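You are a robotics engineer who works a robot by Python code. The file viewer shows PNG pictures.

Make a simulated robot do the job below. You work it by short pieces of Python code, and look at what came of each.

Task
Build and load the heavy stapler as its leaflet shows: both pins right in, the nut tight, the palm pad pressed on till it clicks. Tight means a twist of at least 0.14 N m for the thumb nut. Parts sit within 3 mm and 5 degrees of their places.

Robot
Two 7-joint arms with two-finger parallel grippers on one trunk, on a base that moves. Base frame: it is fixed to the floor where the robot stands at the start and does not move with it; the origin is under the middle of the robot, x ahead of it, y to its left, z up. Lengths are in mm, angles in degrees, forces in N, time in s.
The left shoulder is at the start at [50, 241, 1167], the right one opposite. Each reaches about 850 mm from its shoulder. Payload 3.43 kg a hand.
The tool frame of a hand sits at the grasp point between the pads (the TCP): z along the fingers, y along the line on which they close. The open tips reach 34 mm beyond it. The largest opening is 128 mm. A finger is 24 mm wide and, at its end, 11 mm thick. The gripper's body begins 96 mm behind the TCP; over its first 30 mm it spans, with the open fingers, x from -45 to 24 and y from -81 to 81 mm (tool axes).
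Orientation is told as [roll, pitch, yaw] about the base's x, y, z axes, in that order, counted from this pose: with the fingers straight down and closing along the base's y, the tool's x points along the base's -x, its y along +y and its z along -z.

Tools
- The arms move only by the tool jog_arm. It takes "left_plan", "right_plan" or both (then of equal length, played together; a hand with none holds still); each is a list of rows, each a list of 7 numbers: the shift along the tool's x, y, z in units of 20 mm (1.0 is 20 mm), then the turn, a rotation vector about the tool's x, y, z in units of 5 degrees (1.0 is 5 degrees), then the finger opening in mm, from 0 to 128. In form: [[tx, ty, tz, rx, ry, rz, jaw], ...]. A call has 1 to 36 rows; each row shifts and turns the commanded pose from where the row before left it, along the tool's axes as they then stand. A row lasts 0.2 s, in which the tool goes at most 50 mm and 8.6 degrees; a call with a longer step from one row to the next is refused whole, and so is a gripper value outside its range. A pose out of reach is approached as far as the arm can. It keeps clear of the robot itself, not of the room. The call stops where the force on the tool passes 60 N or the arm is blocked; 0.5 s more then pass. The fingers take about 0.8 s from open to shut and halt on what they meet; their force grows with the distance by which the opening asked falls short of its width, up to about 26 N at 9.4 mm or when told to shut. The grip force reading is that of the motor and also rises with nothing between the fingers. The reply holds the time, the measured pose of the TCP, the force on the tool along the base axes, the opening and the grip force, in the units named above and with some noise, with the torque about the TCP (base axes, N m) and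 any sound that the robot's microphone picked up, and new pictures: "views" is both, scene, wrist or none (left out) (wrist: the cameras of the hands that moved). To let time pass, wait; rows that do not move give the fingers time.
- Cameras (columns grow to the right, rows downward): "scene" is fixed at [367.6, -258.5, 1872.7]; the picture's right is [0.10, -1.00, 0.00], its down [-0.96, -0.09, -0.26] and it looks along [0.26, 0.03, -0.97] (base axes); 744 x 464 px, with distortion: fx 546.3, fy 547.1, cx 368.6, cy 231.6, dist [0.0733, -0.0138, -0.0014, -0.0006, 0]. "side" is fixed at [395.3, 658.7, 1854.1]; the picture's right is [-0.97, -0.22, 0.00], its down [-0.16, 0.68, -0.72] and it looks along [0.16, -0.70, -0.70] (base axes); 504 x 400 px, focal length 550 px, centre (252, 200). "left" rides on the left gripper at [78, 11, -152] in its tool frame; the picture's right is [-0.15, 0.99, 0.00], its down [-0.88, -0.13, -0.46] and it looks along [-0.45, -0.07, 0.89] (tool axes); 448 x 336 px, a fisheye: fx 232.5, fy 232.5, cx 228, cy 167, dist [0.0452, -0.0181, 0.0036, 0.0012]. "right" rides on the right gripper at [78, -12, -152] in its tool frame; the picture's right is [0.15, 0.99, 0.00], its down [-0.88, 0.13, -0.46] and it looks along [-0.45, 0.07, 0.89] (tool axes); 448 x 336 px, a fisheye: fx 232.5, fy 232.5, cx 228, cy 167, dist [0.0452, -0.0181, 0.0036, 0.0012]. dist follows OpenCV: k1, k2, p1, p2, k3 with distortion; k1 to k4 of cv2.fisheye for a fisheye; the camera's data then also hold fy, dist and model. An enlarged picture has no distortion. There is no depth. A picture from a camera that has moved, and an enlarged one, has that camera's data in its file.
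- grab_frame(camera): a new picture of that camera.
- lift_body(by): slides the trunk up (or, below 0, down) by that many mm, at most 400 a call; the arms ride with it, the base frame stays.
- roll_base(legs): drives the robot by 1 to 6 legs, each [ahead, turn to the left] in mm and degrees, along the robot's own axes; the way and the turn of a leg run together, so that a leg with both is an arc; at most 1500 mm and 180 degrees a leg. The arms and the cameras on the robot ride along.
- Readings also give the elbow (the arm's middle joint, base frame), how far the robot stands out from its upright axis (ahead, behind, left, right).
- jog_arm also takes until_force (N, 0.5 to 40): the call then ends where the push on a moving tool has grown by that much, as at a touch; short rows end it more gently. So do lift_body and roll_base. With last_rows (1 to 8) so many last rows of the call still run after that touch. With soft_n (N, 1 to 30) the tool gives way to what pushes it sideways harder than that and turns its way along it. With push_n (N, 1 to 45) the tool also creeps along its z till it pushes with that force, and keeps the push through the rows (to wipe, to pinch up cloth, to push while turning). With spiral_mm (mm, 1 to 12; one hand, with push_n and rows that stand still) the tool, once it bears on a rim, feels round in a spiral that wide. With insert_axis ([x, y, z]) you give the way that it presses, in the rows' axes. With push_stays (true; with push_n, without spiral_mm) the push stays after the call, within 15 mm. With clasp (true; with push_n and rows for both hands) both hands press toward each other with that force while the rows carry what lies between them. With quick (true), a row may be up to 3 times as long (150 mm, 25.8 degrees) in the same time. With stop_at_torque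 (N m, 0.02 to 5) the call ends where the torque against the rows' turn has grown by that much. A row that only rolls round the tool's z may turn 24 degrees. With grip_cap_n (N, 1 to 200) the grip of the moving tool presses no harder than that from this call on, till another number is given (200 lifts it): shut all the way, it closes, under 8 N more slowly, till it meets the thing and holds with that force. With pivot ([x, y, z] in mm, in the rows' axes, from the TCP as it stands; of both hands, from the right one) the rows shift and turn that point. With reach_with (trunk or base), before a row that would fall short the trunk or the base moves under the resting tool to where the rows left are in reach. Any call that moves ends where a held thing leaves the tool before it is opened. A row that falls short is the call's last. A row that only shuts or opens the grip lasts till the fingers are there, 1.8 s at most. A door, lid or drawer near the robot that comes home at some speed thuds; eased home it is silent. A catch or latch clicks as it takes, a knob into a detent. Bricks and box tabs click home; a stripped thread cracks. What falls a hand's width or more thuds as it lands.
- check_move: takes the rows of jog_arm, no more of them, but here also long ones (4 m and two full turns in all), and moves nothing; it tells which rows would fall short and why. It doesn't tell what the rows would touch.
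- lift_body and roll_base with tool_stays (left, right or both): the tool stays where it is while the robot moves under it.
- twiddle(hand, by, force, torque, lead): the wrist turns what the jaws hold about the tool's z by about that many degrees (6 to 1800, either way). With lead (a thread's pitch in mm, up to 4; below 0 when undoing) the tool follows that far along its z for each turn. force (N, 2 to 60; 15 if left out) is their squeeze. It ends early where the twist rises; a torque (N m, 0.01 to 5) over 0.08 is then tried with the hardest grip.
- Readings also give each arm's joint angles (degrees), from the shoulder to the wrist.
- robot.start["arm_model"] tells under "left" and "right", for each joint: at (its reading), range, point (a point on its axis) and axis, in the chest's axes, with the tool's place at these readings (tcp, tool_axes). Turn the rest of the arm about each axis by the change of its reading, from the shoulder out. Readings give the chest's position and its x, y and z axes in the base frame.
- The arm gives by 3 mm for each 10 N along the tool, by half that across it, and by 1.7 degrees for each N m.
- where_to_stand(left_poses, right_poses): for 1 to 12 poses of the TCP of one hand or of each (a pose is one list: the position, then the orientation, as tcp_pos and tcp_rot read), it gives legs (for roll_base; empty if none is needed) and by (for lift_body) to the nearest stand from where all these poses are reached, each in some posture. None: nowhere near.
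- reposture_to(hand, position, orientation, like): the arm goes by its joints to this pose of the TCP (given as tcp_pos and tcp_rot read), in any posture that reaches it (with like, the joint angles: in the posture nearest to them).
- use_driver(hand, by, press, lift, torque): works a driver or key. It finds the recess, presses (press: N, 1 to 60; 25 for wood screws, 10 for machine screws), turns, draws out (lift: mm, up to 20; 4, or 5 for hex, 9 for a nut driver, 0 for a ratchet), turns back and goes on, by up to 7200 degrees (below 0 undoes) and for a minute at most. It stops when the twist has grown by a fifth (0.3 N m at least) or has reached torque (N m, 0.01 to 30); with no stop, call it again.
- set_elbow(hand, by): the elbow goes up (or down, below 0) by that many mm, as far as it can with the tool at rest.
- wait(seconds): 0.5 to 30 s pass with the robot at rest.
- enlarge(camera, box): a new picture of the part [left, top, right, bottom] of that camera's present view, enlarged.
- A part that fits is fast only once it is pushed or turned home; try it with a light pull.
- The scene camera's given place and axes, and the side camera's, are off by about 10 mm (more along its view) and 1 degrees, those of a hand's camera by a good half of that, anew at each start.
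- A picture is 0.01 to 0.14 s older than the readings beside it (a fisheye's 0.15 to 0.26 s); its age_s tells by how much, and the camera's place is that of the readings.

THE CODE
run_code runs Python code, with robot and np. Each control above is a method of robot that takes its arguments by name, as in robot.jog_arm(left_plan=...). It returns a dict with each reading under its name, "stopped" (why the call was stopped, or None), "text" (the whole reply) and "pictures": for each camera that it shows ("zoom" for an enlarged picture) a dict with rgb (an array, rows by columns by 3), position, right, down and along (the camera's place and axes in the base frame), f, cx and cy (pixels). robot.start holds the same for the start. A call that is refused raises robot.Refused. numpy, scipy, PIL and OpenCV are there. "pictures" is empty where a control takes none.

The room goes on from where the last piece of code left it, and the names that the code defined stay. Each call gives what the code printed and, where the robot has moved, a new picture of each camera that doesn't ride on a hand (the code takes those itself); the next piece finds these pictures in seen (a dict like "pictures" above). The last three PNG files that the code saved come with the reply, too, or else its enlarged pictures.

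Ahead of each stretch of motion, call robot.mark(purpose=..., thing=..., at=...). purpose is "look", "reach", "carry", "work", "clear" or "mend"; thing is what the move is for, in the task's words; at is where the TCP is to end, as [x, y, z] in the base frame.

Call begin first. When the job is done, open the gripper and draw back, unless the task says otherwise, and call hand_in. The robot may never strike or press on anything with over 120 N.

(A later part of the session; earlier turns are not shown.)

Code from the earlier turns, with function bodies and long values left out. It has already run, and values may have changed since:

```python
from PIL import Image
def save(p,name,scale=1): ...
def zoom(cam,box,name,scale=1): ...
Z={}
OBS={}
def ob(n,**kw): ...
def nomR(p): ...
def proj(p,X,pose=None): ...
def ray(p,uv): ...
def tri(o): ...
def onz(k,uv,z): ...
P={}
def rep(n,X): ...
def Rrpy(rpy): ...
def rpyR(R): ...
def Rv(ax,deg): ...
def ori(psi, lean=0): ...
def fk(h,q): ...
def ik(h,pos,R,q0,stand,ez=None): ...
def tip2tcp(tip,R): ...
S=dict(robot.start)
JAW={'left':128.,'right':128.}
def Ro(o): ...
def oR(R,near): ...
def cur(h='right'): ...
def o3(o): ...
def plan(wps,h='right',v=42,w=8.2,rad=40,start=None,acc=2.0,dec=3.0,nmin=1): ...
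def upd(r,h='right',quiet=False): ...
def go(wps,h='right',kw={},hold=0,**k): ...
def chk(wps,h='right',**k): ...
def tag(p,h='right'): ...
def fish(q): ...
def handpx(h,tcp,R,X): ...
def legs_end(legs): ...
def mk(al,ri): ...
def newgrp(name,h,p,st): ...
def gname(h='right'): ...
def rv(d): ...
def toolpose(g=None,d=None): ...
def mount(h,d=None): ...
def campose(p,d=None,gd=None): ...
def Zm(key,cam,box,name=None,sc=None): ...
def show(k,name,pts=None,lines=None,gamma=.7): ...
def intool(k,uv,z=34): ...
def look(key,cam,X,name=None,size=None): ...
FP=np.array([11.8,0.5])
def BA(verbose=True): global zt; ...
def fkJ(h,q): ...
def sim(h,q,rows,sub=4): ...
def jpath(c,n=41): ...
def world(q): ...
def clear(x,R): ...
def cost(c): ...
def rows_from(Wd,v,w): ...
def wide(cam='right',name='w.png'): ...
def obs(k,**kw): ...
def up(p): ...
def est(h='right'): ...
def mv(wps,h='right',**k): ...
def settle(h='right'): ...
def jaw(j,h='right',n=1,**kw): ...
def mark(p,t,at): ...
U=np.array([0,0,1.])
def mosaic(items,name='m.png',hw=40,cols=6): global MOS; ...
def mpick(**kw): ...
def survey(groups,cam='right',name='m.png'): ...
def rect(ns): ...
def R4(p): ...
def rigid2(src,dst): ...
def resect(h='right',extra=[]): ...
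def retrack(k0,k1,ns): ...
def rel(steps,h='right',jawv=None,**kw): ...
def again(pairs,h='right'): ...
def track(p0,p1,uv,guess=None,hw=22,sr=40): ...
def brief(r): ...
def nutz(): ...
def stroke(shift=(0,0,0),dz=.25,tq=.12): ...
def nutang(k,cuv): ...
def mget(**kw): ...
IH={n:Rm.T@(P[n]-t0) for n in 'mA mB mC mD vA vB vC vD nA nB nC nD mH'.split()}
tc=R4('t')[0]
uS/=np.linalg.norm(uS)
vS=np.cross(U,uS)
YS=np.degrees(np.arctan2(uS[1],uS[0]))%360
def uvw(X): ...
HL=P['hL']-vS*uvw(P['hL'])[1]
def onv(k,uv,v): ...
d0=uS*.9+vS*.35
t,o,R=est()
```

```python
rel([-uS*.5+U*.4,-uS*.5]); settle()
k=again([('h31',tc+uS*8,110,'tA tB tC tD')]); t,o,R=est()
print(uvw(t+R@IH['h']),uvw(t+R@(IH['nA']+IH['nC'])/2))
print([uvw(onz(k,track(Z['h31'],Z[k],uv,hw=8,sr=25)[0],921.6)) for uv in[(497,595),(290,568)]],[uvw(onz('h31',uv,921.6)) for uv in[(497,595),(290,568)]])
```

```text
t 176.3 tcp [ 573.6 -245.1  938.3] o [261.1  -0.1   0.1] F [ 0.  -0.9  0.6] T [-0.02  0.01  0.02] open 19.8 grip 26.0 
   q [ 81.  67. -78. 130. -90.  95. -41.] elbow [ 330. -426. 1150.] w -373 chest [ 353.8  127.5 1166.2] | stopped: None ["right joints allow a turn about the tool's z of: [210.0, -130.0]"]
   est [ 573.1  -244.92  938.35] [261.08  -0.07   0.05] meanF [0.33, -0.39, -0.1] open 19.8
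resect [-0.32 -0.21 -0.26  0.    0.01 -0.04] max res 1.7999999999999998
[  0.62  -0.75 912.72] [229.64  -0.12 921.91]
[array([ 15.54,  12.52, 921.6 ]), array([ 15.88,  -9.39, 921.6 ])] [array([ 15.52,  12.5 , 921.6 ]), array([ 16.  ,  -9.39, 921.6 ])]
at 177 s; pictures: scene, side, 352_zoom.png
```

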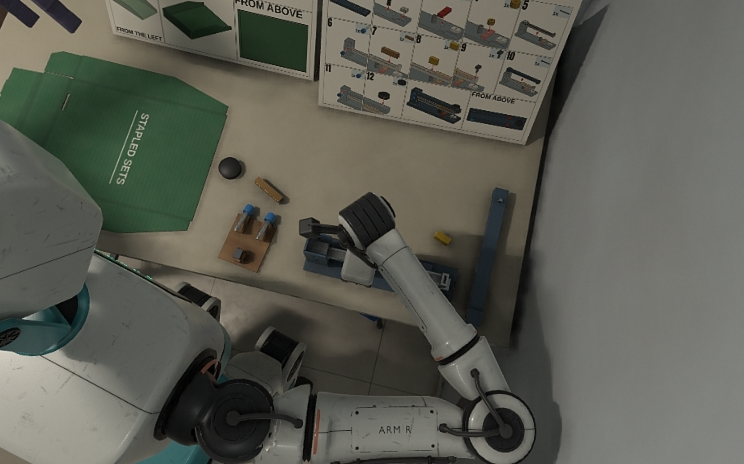

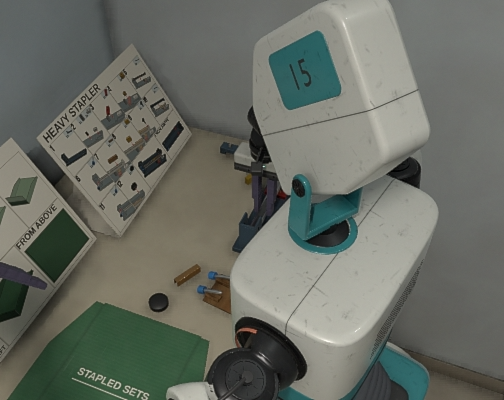

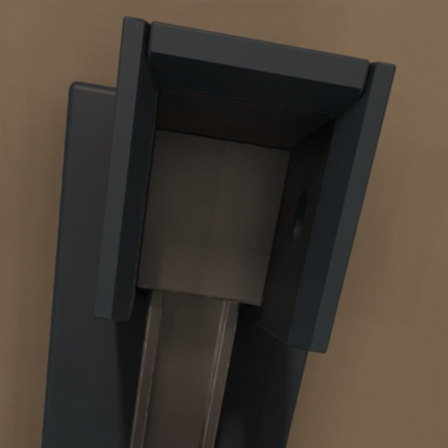

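```python
def axis_from(lines):
    N=[]
    for k,(a,b) in lines.items():
        C,d1=ray(Z[k],a);_,d2=ray(Z[k],b); n=np.cross(d1,d2); N.append(n/np.linalg.norm(n))
    u,s,vt=np.linalg.svd(np.array(N)); return vt[-1],s
def pinmodel(tip,ax,Ls=48,Lh=16,rh=10,rs=4.5):
    e1=np.cross(ax,U);e1/=np.linalg.norm(e1);e2=np.cross(ax,e1); th=np.linspace(0,2*np.pi,40)[:,None]; c=np.cos(th)*e1+np.sin(th)*e2
    return [tip+1.3*c,tip-ax*8+rs*c,tip-ax*Ls+rs*c,tip-ax*(Ls+1)+rh*c,tip-ax*(Ls+Lh-1)+rh*c]
aR,s=axis_from(dict(s1=((684,246),(595,386)),d1=((590,301),(790,327)),l1=((263,615),(275,480)))); aR*=np.sign(aR[2]); print(aR,s)
aL,s=axis_from(dict(s1=((484,171),(395,308)),d1=((436,507),(636,537)),l1=((511,645),(536,510)))); aL*=np.sign(aL[2]); print(aL,s)
for a in(aR,aL): print(np.degrees(np.arctan2(a[1],a[0])),np.degrees(np.arcsin(a[2])))
print(P['pRt'],P['pLt'],R4('b'))
M=pinmodel(P['pRt'],aR)+pinmodel(P['pLt'],aL)
def crop(k,box,lines=None,pts=None):
    show(k,'/tmp/x.png',pts,lines); return np.array(Image.open('/tmp/x.png'))[box[1]:box[3],box[0]:box[2]]
Image.fromarray(np.hstack([crop('s1',[350,60,780,440],M),crop('d1',[300,210,850,590],M),crop('l1',[190,380,600,760],M)])).save('a.png')
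```

```text
[-0.87  0.25  0.42] [1.58 0.71 0.01]
[-0.88  0.24  0.41] [1.57 0.72 0.01]
163.82379505062212 24.85901514428055
164.65678668576763 24.06103235709059
[600.   -42.33 893.96] [612.42  -0.25 893.49] (array([599.01, -19.21, 863.63]), np.float64(253.85065491853763), np.float64(79.68889168725522), np.float64(91.61769076522644))
at 177 s; pictures: x.png, a.png
```

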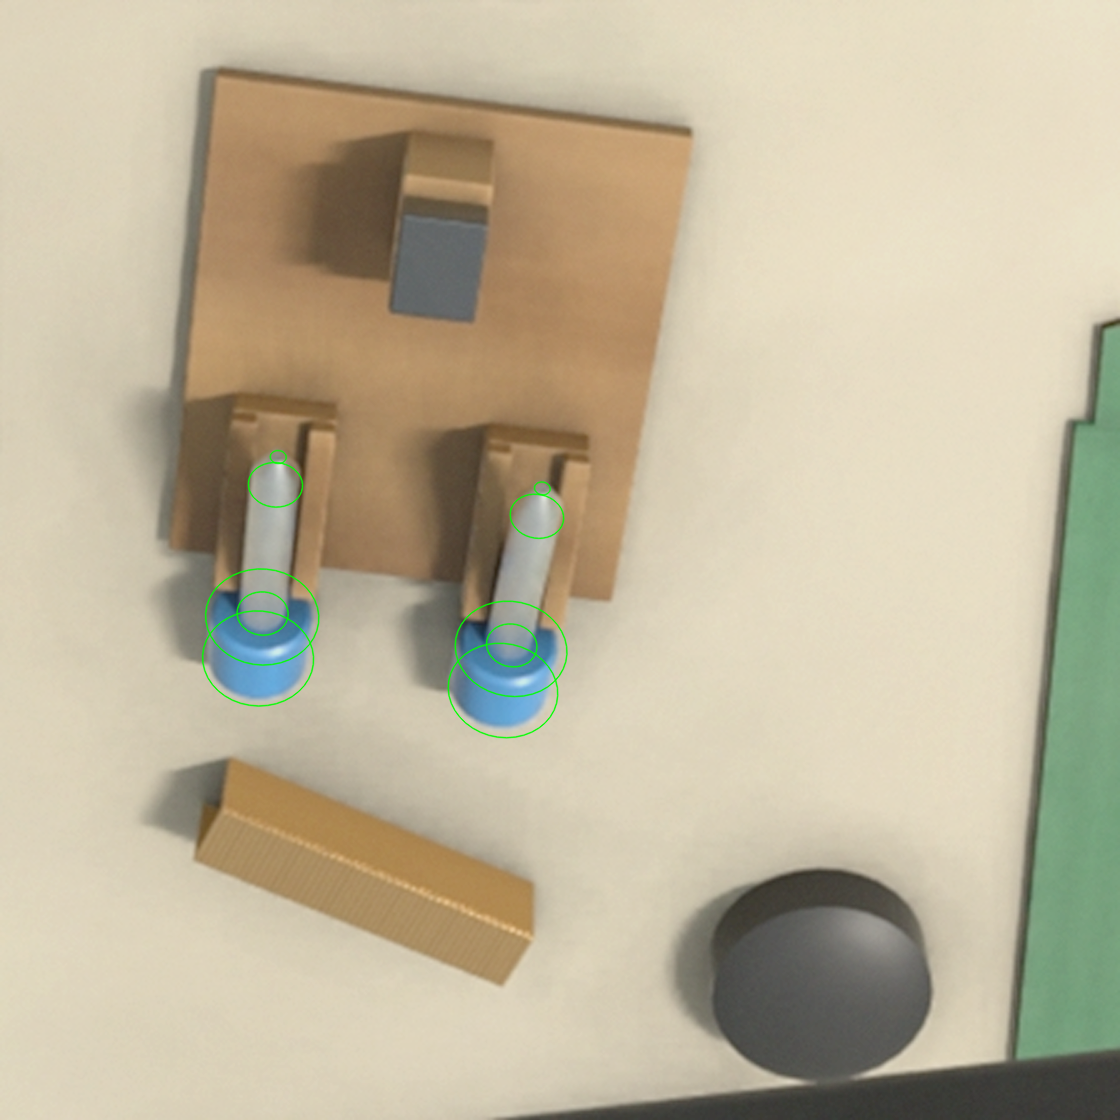

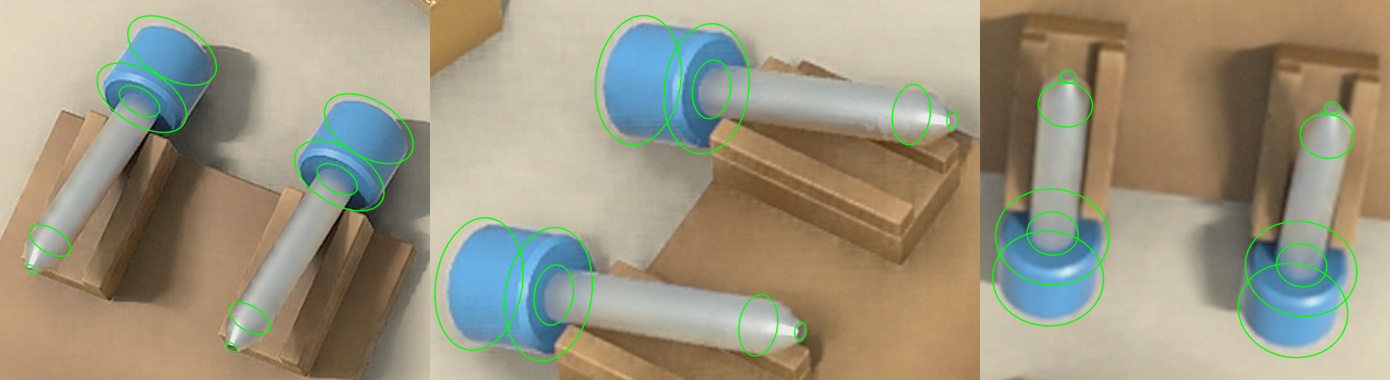

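```python
def pinmodel(tip,ax,Ls=47.5,Lh=14.7,rh=8.8,rs=4):
    e1=np.cross(ax,U);e1/=np.linalg.norm(e1);e2=np.cross(ax,e1); th=np.linspace(0,2*np.pi,40)[:,None]; c=np.cos(th)*e1+np.sin(th)*e2
    return [tip+1.3*c,tip-ax*8+rs*c,tip-ax*Ls+rs*c,tip-ax*(Ls+1)+rh*c,tip-ax*(Ls+Lh-1)+rh*c]
og=np.array([163.85,24.5,0]); Rg=Ro(og); ax=-Rg[:,0]; print(ax,aR)
g=tip2tcp(P['pRt']-ax*(47.5+13.2)+Rg[:,2]*3,Rg); print(g,(g+Rg@[11.8,0,34])[2])
t0,o0,_=est()
wp=[(t0+U*75,[o0[0]-8,2,0],32,30),(g+U*95,og+[12,-3,0],30,35),(g+U*28,og,28)]
txt=chk(wp+[(g,og,28)]); print(txt)
if txt[0].startswith('every'):
    mark('clear','magazine',t0+U*60); jaw(32)
    mark('reach','lower pin',g); r=mv(wp,dec=4)
    if not r['stopped']:
        upd(robot.roll_base(legs=[[-110,0]],tool_stays='right')); settle()
        look('h32','right',P['pRt']-ax*35,None,100); show('h32','a.png',lines=pinmodel(P['pRt'],aR))
        survey(['pRt pLt','sA sB sC sD'])
```

```text
[-0.87  0.25  0.41] [-0.87  0.25  0.42]
[665.41 -61.27 896.99] 861.1616979196826
('every row is in reach', 16)
t 177.6 tcp [ 572.6 -245.2  935.9] o [261.2  -0.1   0.1] F [-0.3  0.4  0.7] T [-0.02  0.02 -0.01] open 31.9 grip 0.1 
   q [ 81.  67. -78. 130. -90.  95. -41.] elbow [ 333. -425. 1149.] w -373 chest [ 353.8  127.7 1166.2] | stopped: None ['left_mean force: [-0.15, 0.06, 0.39]', 'right_mean force: [-0.31, -0.47, 0.33]', "right joints allow a turn about the tool's z of: [210.0, -130.0]"]
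t 181.3 tcp [667.3 -62.5 926.1] o [163.6  24.5  -0.1] F [ 0.   0.5 -0.6] T [ 0.    0.03 -0.02] open 29.1 grip 0.1 
   q [ 93.  20. -98.  92. -65.  92.  66.] elbow [ 554. -306. 1181.] w -223 chest [ 353.8  127.7 1166.9] | stopped: None ["right joints allow a turn about the tool's z of: [130.0, -240.0]"]
t 184.2 tcp [668.6 -61.2 926. ] o [163.6  24.6  -0. ] F [ 0.  -0.2 -0.2] T [ 0.03  0.04 -0.03] open 29.1 grip 0.1 
   q [ 92.   8. -99.  58. -67. 101.  45.] elbow [ 492. -209. 1171.] w -135 chest [ 253.6  167.8 1167.1] | stopped: None []
   est [668.32 -60.64 926.44] [163.8   24.47   0.02] meanF [-0.17, 0.0, -0.02] open 29.1
at 185 s; pictures: scene, side, a.png, m.png
```

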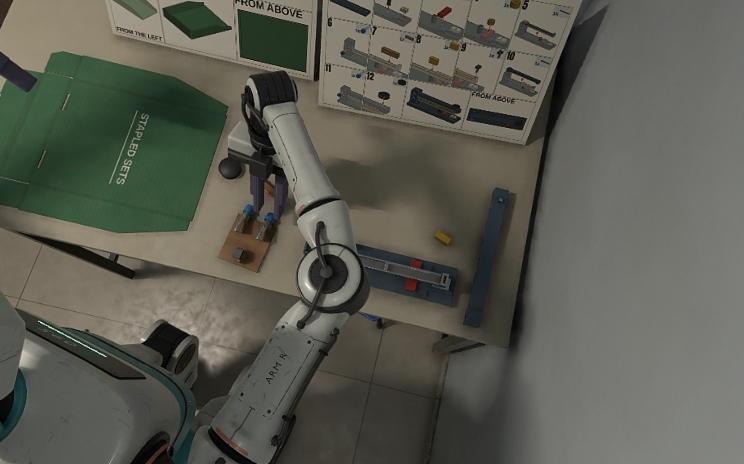

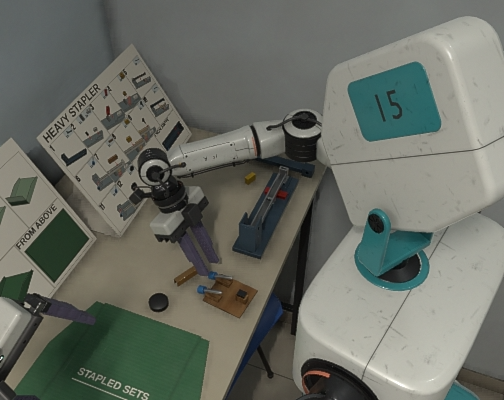

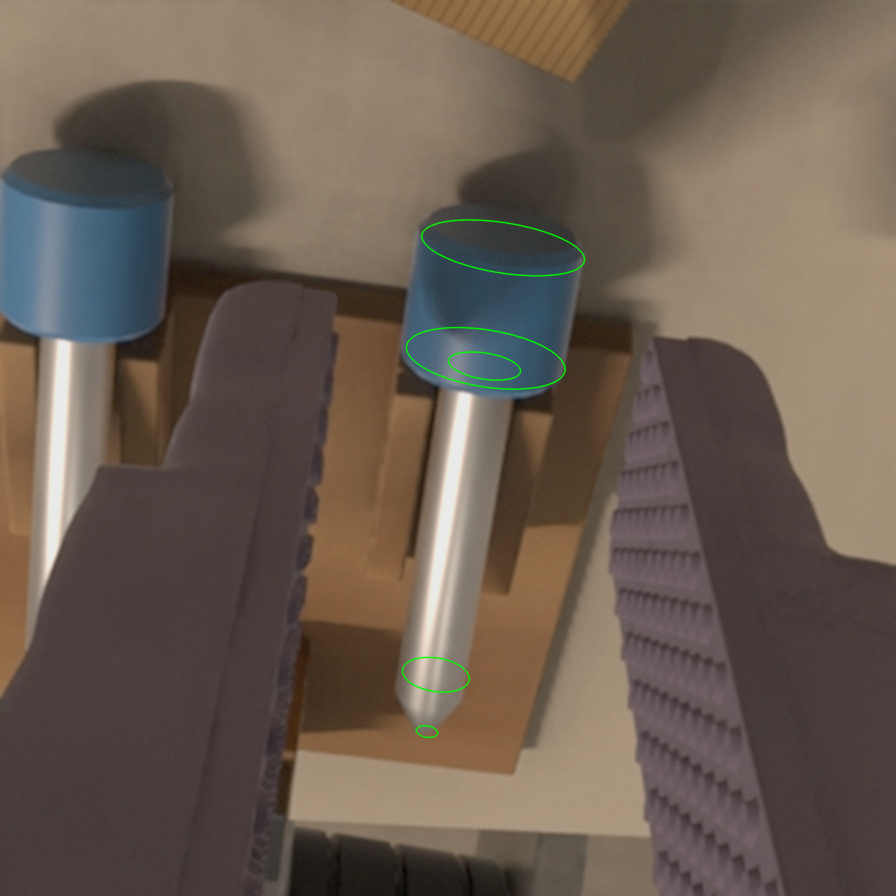

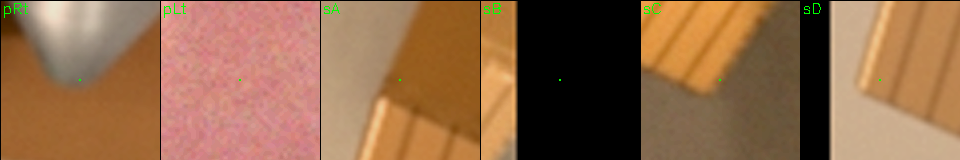

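```python
mpick(sA=(381,95),sC=(705,97),sD=(859,88),pRt=(75,80)); obs('h32',bC=(515,774),bB=(633,322)); resect(); t,o,R=est(); print(t,o)
mv([(g+U*14,og,28,6),(g-U*.3,og,28)],v=4,kw=dict(until_force=3)); settle()
look('d16','side',P['pRt']-ax*45); t,o,R=est(); show('d16','a.png',[t+R@[sx*FP[0],sy*(S['right_opening']/2+FP[1]),34] for sx in(1,-1) for sy in (1,-1)])
k=again([('h32',P['pRt']-ax*35,100,'bB bC')]); survey(['pRt pLt','sC sD sA']); t,o,R=est(); print(t-g,R.T@(P['pRt']-t))
```

```text
resect [ 0.21 -0.58 -0.12 -0.02  0.05 -0.09] max res 29.400000000000002
[668.53 -61.22 926.32] [163.7   24.51  -0.02]
t 187.0 tcp [665.4 -61.8 896.8] o [163.7  24.5  -0.1] F [0.2 0.4 0.1] T [0.01 0.01 0.  ] open 29.1 grip 0.0 
   q [  89.    8. -100.   58.  -69.   99.   44.] elbow [ 486. -212. 1156.] w -139 chest [ 253.3  168.  1167.1] | stopped: None ["right joints allow a turn about the tool's z of: [130.0, -210.0]"]
   est [666.35 -61.12 896.98] [163.82  24.42  -0.01] meanF [0.24, -0.2, -0.02] open 29.1
lost bB 0.69829696
resect [ 0.36 -0.28 -0.44 -0.   -0.02  0.  ] max res 0.44999999999999996
[ 1.3  -0.13 -0.45] [-62.11   0.26  31.01]
at 188 s; pictures: scene, side, a.png, m.png
```

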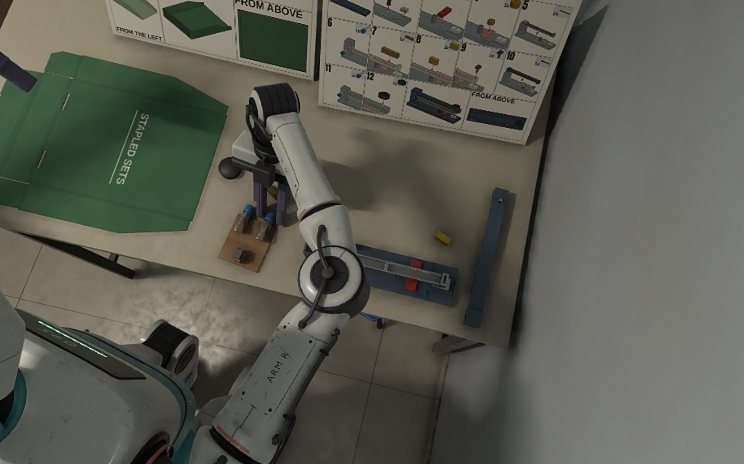

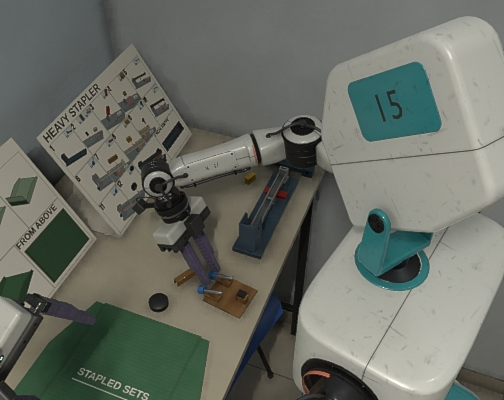

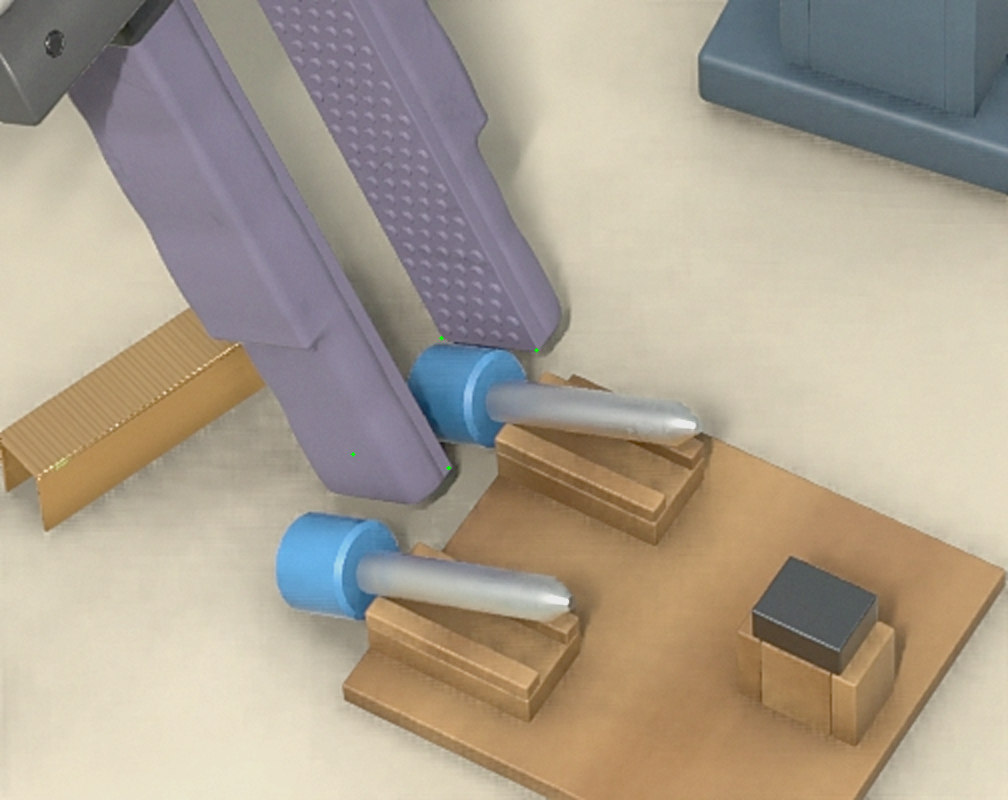

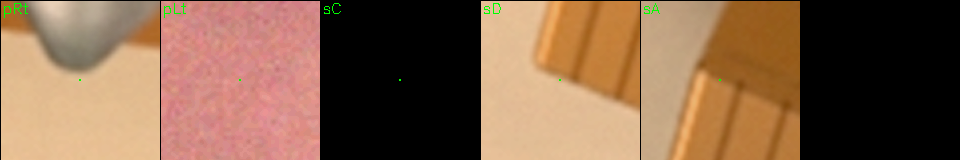

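```python
OBS['bB'].pop('h32')
upd(robot.jog_arm(right_plan=[[-.035,0,.035,0,0,0,29.],[0]*7])); JAW['right']=0; settle()
look('h33','right',P['pRt']-ax*35,None,100); t0,o0,R0_=est(); tipT=R0_.T@(P['pRt']-t0); tipT[1]=0; print(tipT)
YP=YS+90; op=np.array([YP,0,0]); hov=P['hL']-vS*9-Ro(op)@tipT
mark('carry','lower pin',hov)
mv([(t0+U*35,o0,None)],v=20); settle()
t,o,R=est(); look('h34','right',t+R@(tipT+[35,0,0]),None,100); look('d17','side',t+R@(tipT+[35,0,0]))
M=pinmodel(t+R@tipT,-R[:,0])
def crop(k,box,lines=None,pts=None):
    show(k,'/tmp/x.bmp',pts,lines); return np.array(Image.open('/tmp/x.bmp'))[box[1]:box[3],box[0]:box[2]]
Image.fromarray(np.hstack([crop('h33',[300,100,650,800],pinmodel(t0+R0_@tipT,-R0_[:,0])),crop('h34',[300,100,650,800],M),crop('d17',[250,50,750,750],M)])).save('a.png')
```

```text
t 188.7 tcp [663.9 -60.2 895.9] o [163.8  24.4  -0.1] F [-0.6  0.1  1.3] T [0.01 0.   0.  ] open 16.5 grip 26.0 
   q [  89.    8. -100.   59.  -69.   98.   45.] elbow [ 488. -212. 1155.] w -139 chest [ 253.3  168.  1167.1] | stopped: None ["right joints allow a turn about the tool's z of: [130.0, -210.0]"]
   est [664.28 -59.88 896.55] [163.81  24.43  -0.08] meanF [0.17, 0.18, -0.21] open 16.5
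[-59.58   0.    29.91]
t 190.6 tcp [663.3 -62.7 930.8] o [163.6  24.5   0.1] F [ 0.2  0.  -0.8] T [-0.01  0.02  0.02] open 16.5 grip 25.3 
   q [ 92.   9. -98.  60. -67. 102.  46.] elbow [ 484. -214. 1176.] w -142 chest [ 253.3  167.9 1167.1] | stopped: None ["right joints allow a turn about the tool's z of: [130.0, -220.0]"]
   est [663.41 -62.05 931.09] [163.78  24.47  -0.01] meanF [-0.17, 0.13, -0.59] open 16.5
at 191 s; pictures: scene, side, a.png
```

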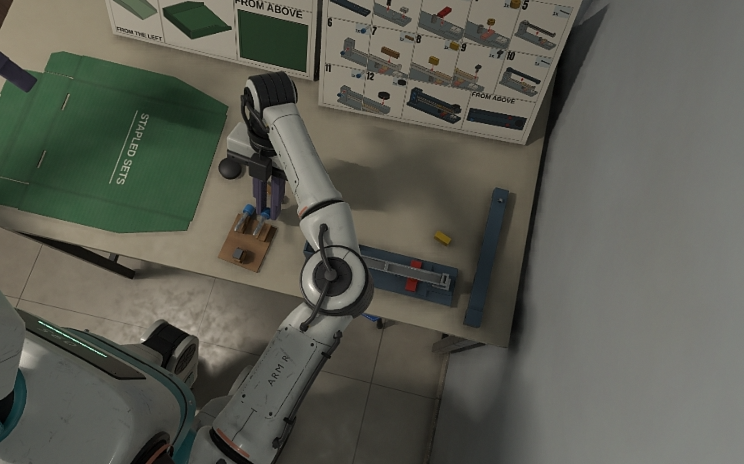

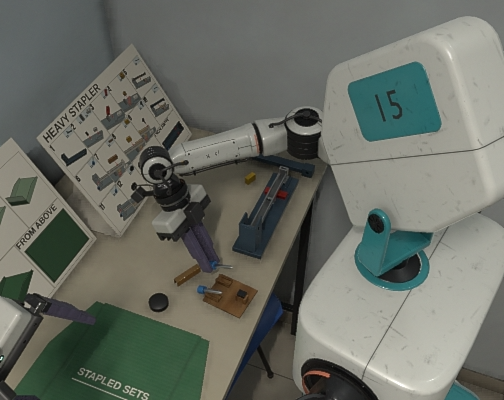

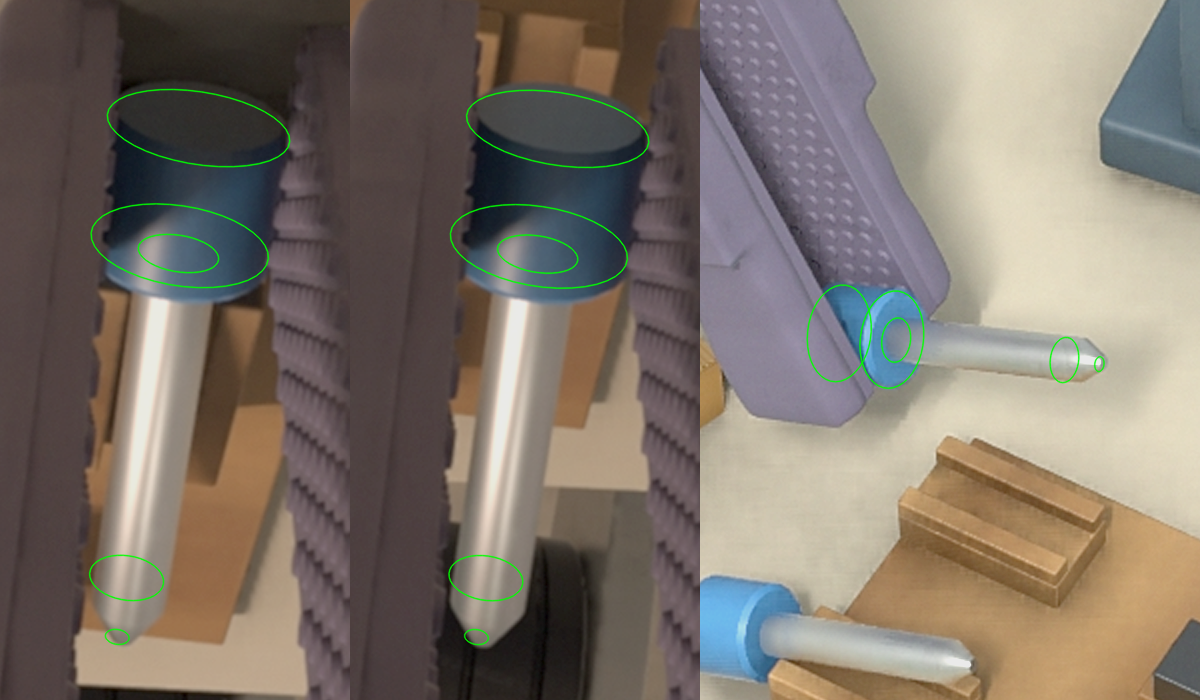

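```python
tipT=np.array([-60.3,.4,30.2]); hov=P['hL']-vS*9-Ro(op)@tipT
t0,o0,_=est()
wp=[(np.r_[(t0*.8+hov*.2)[:2],1012],None,None,40),(hov+U*70-vS*8,op-[8,0,0],None,30),(hov,op,None)]
txt=chk(wp+[(hov+vS*58,op,None)]); print(txt)
if txt[0].startswith('every'):
    mv(wp,dec=5); settle(); print(hov)
    t,o,R=est(); look('h35','right',t+R@(tipT+[12,0,0]),'a.png',100); look('d18','side',t+R@(tipT+[15,0,0]),'b.png'); look('s14','scene',t+R@tipT,'c.png')
```

```text
('every row is in reach', 28)
t 197.0 tcp [ 499.1 -147.   941.9] o [351.4   0.1  -0.2] F [-0.4 -0.9 -0.9] T [0.04 0.04 0.03] open 16.5 grip 26.3 
   q [  95.   55.  -93.  129.  -87.   89. -119.] elbow [ 299. -371. 1182.] w -324 chest [ 253.1  167.9 1167.3] | stopped: None ["right joints allow a turn about the tool's z of: [290.0, -50.0]"]
   est [ 499.41 -146.12  941.52] [351.44   0.07  -0.23] meanF [-0.12, 0.08, -0.3] open 16.5
[ 498.4  -146.56  942.17]
at 197 s; pictures: scene, side, a.png, b.png, c.png
```

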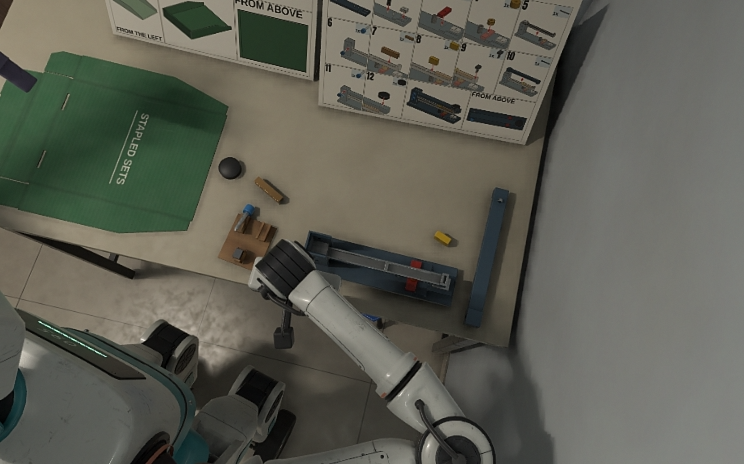

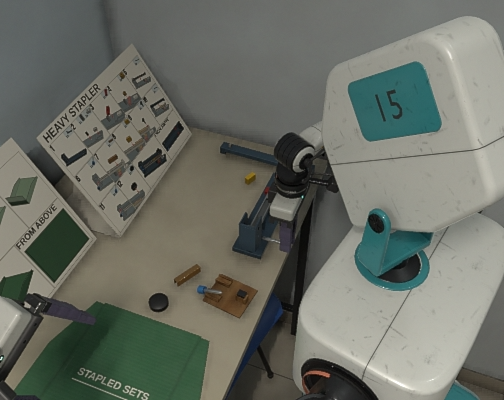

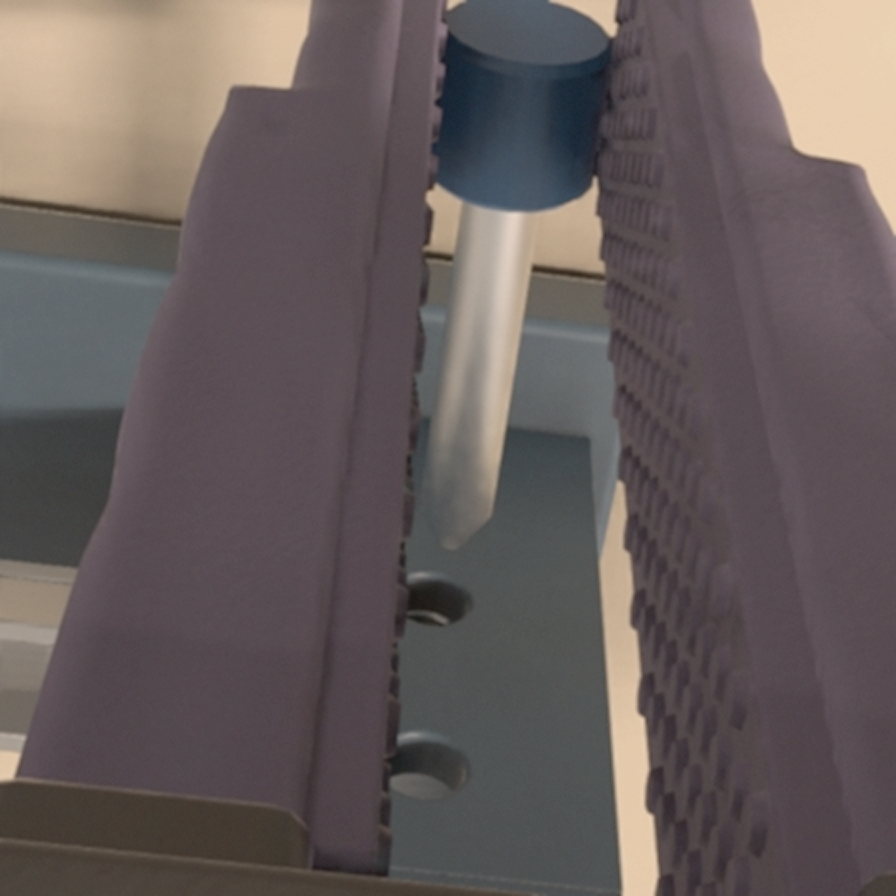

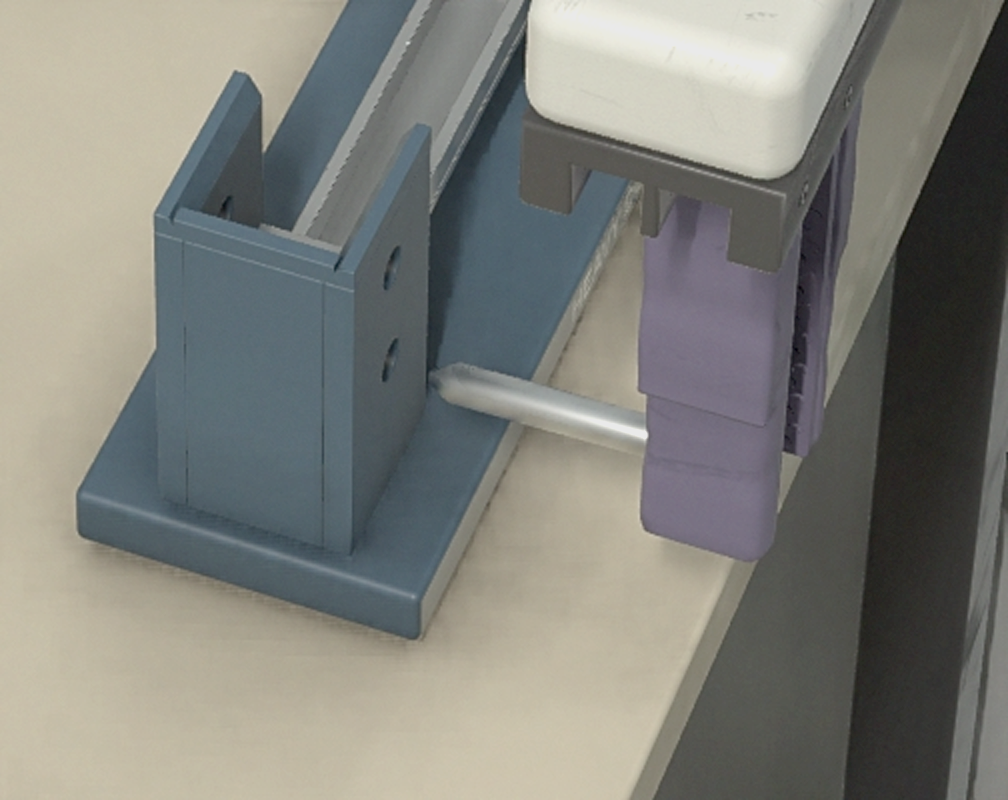

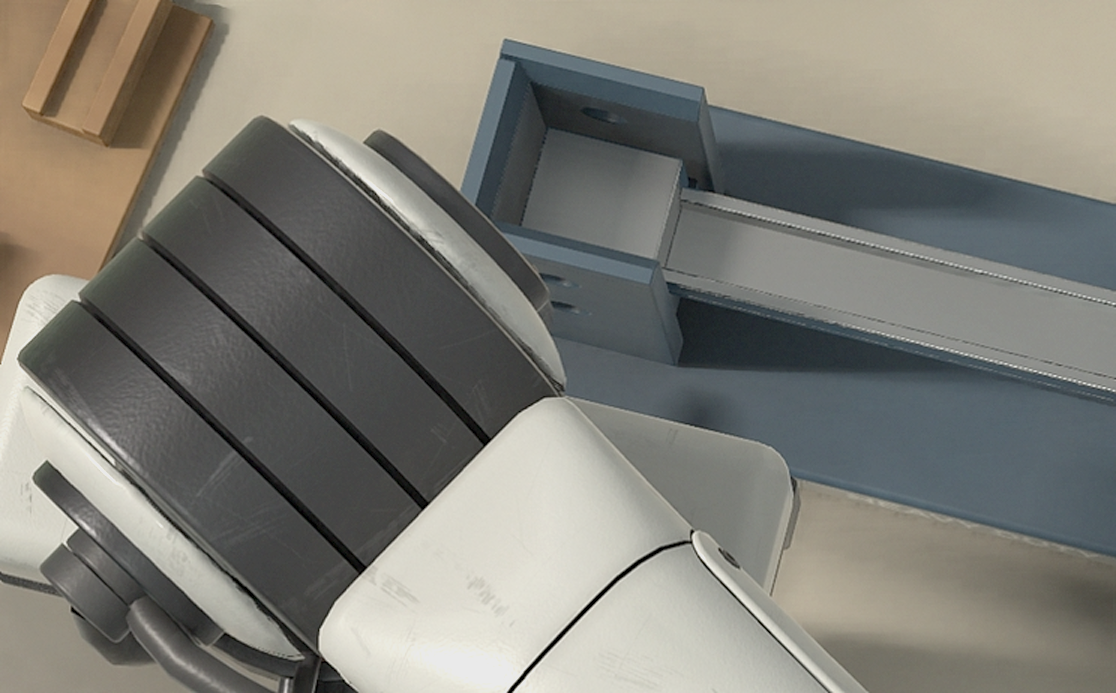

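```python
obs('h35',hL=(436,599.5),hU=(427,766)); resect(); t,o,R=est()
print(proj(Z['d18'],P['hL']),proj(Z['d18'],P['tA']))
tip=tri(dict(h35=(452,543),d18=(432,377))); print('tip',uvw(tip),'model',uvw(t+R@tipT),'hole',uvw(tri(dict(h35=(436,599.5),d18=(390,360)))))
a,s=axis_from(dict(h35=((497,220),(461,500)),d18=((470,387),(640,432)))); a*=np.sign(a@vS); print(np.degrees([a@uS,a[2]]),o)
M=pinmodel(tip,a); Image.fromarray(np.hstack([crop('h35',[350,0,650,660],M),crop('d18',[300,50,750,710],M)])).save('a.png')
```

```text
resect [ 0.38 -0.38  0.44 -0.02  0.   -0.  ] max res 2.0999999999999996
[390.98 359.58] [154.44 214.43]
tip [ -1.06 -28.35 912.16] model [ -0.68 -27.41 911.84] hole [ -0.22 -19.71 912.06]
[-1.88 -0.42] [351.44   0.07  -0.2 ]
at 197 s; pictures: a.png
```

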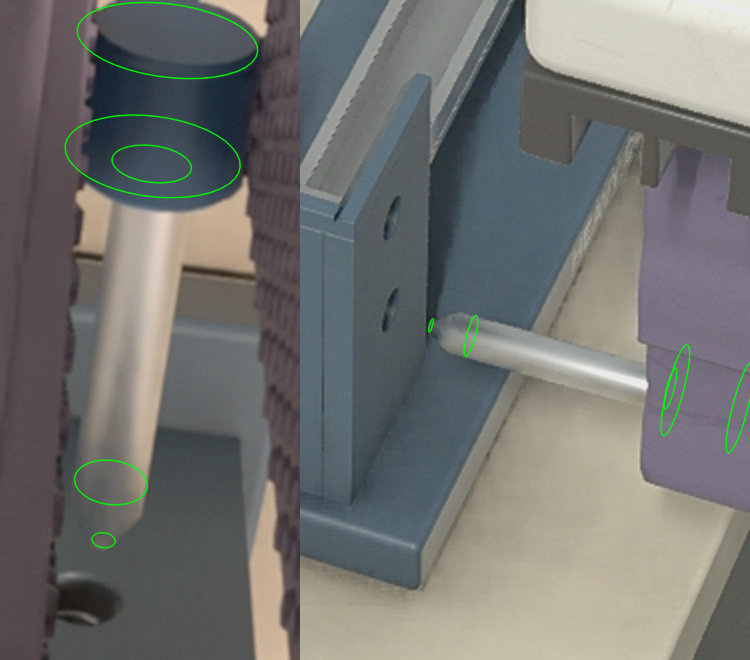

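```python
mark('work','lower pin',t+vS*55)
def rows_to(steps,rots=None):
    R=est()[2]; out=[]
    for i,s in enumerate(steps):
        w=np.array(rots[i],float) if rots and i<len(rots) else np.zeros(3)
        out.append([*map(float,R.T@np.array(s,float)/20),*map(float,R.T@w/5),float(JAW['right'])]); R=rv(w)@R
    return out
ts=t.copy()
upd(robot.jog_arm(right_plan=rows_to([vS*2]*8+[vS*3.5]*9+[vS*1.5]*7,[[0,0,-.35],[0,0,-.35]]),until_force=7)); settle()
t,o,R=est(); print(uvw(t)-uvw(ts))
look('h36','right',P['hL'],None,100); look('d19','side',P['hL']); look('s15','scene',P['hL'])
Image.fromarray(np.hstack([crop('h36',[250,100,650,800]),crop('d19',[200,50,850,750])])).save('a.png')
```

```text
t 203.2 tcp [ 554.3 -155.5  942.6] o [350.7  -0.3  -0.3] F [-0.7 -0.6  0. ] T [0. 0. 0.] open 16.5 grip 26.0 
   q [  94.   48.  -92.  116.  -87.   89. -125.] elbow [ 336. -358. 1182.] w -306 chest [ 253.2  168.  1167.3] | stopped: stopped in row 24 (right hand): the force on the tool changed by as much as was asked; the commanded pose now lies on the row's line, as far along as the tool got ["right joints allow a turn about the tool's z of: [290.0, -40.0]", "stopped in row 24 (right hand): the force on the tool changed by as much as was asked; the commanded pose now lies on the row's line, as far along as the tool got"]
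   est [ 554.57 -155.01  942.32] [350.76  -0.24  -0.31] meanF [-0.72, 0.21, -0.31] open 16.5
[-0.05 55.43  0.36]
at 204 s; pictures: scene, side, a.png
```

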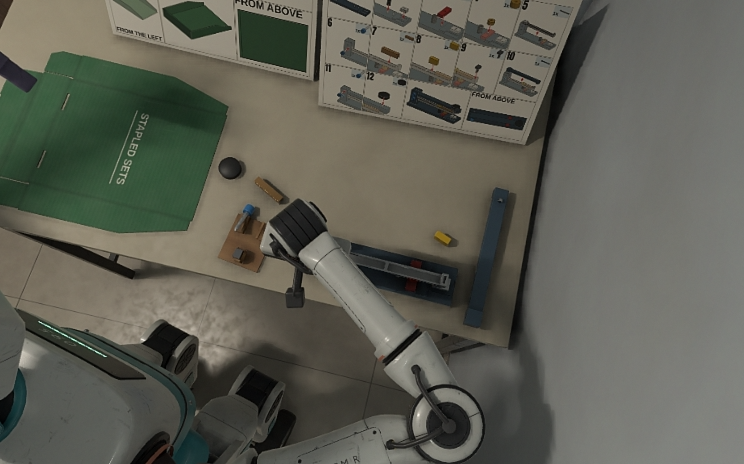

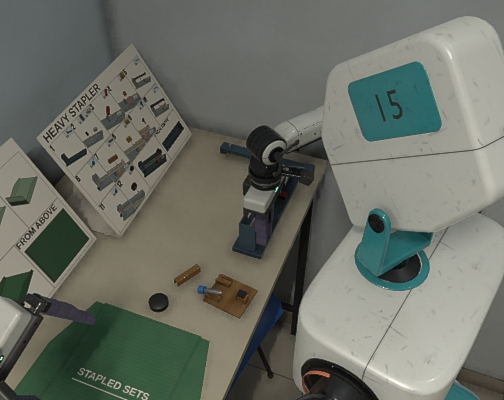

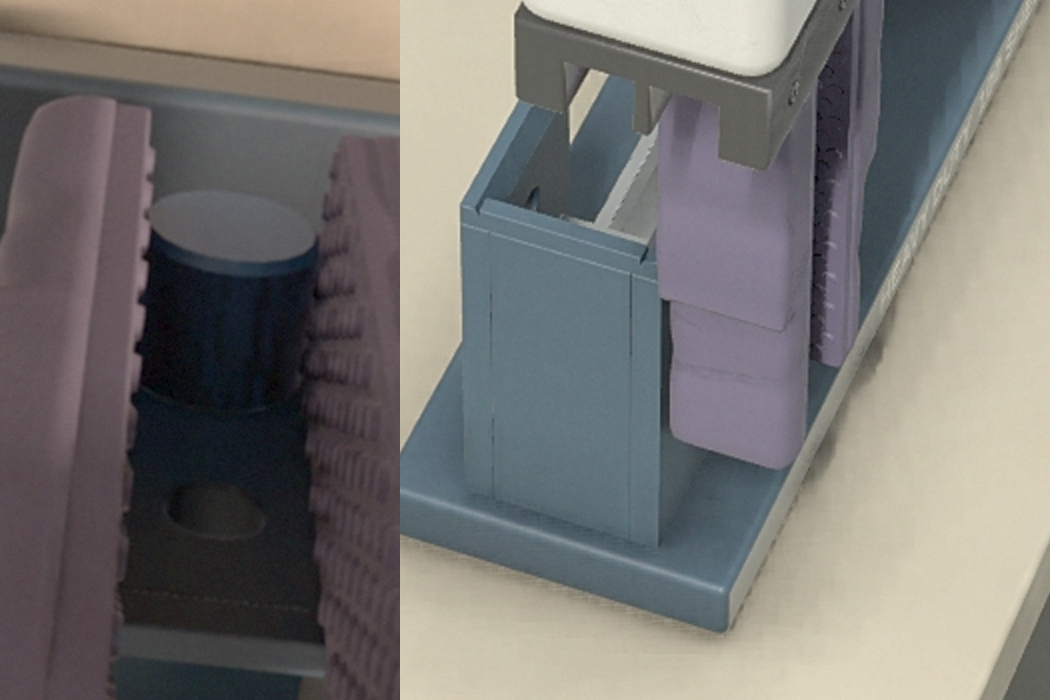

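```python
obs('h36',hU=(466,609.5)); resect(); t,o,R=est(); print(uvw(t),uvw(onz('h36',(472,511),912+8.0)),uvw(onz('h36',(484,327),912)))
print(uvw(onz('h35',(510,211),912+8.2)),uvw(onz('h35',(527,33),912.2)))
look('l5','left',HL,'a.png')
```

```text
resect [-0.49 -0.2  -0.16 -0.    0.   -0.  ] max res 0.15000000000000002
[  0.38 -32.77 942.16] [ -0.95 -19.84 920.  ] [ -0.03 -35.39 912.  ]
[ -0.47 -74.73 920.2 ] [  0.11 -90.11 912.2 ]
at 204 s; pictures: a.png
```

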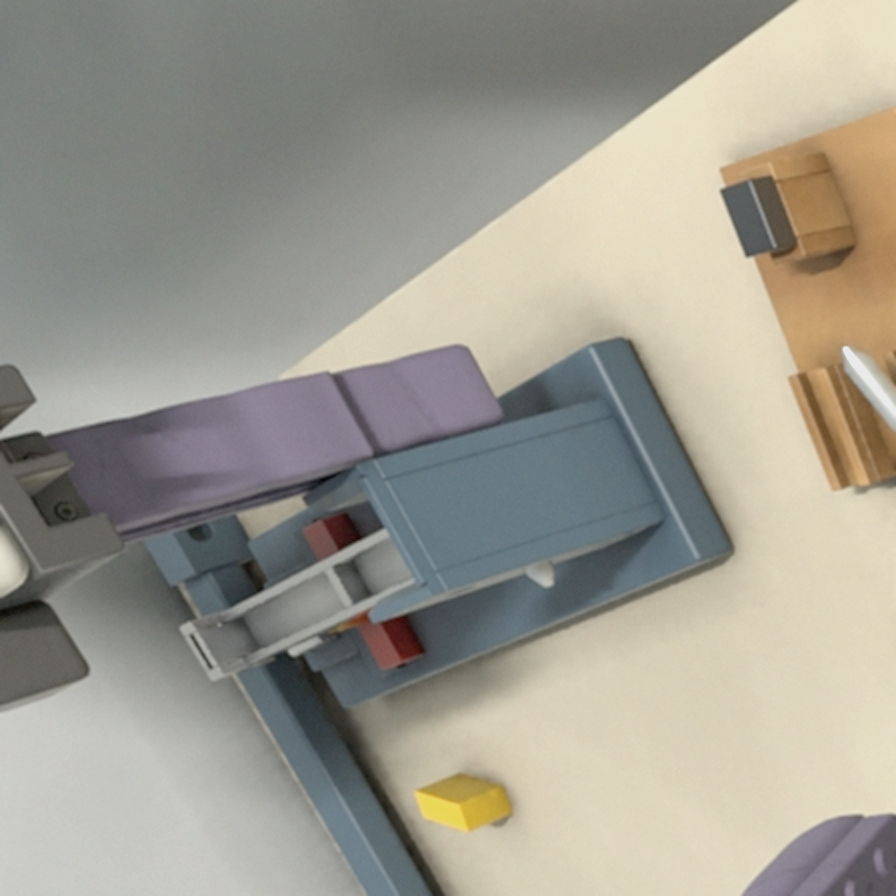

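```python
t0,o0,_=est(); c,ys,_,_=R4('s'); g=np.r_[c[:2],869.3+34]
wp=[(t0-vS*10+U*15,o0,30,8),(t0-vS*10+U*85,o0-[8,0,0],30,25),(g+U*75,ys+10,26,35),(g+U*18,ys,26)]
txt=chk(wp+[(g,ys,26)]); print(txt)
if txt[0].startswith('every'):
    mark('clear','lower pin',t0+U*85); jaw(28)
    mark('reach','staples',g); r=mv(wp,dec=4); settle(); print(g+U*18)
    survey(['sA sD','sB sC'])
    look('d20','side',tc+uS*180-U*45,'a.png'); look('d21','side',P['hL'],'b.png')
```

```text
('every row is in reach', 19)
t 204.7 tcp [ 554.4 -155.1  942.6] o [350.9  -0.2  -0.3] F [-1.6 -0.5 -0.3] T [ 0.05 -0.03  0.04] open 27.7 grip 0.0 
   q [  94.   48.  -92.  116.  -87.   89. -125.] elbow [ 331. -358. 1183.] w -307 chest [ 252.5  168.2 1167.1] | stopped: None ['left_mean force: [0.14, 0.22, 0.1]', 'right_mean force: [-2.31, 0.07, 0.34]', "right joints allow a turn about the tool's z of: [290.0, -40.0]"]
t 208.8 tcp [704.8 -49.  920.8] o [233.8   0.1  -0. ] F [-0.7  0.1 -0.1] T [0.02 0.01 0.  ] open 27.7 grip 0.0 
   q [ 95.  14. -99.  79. -84.  83. -11.] elbow [ 473. -241. 1191.] w -170 chest [ 252.1  169.3 1166.8] | stopped: None ["right joints allow a turn about the tool's z of: [180.0, -160.0]"]
   est [704.97 -48.79 921.59] [233.94   0.03  -0.23] meanF [-0.06, -0.32, -0.03] open 27.7
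[704.26 -46.85 921.3 ]
at 209 s; pictures: scene, side, m.png, a.png, b.png
```

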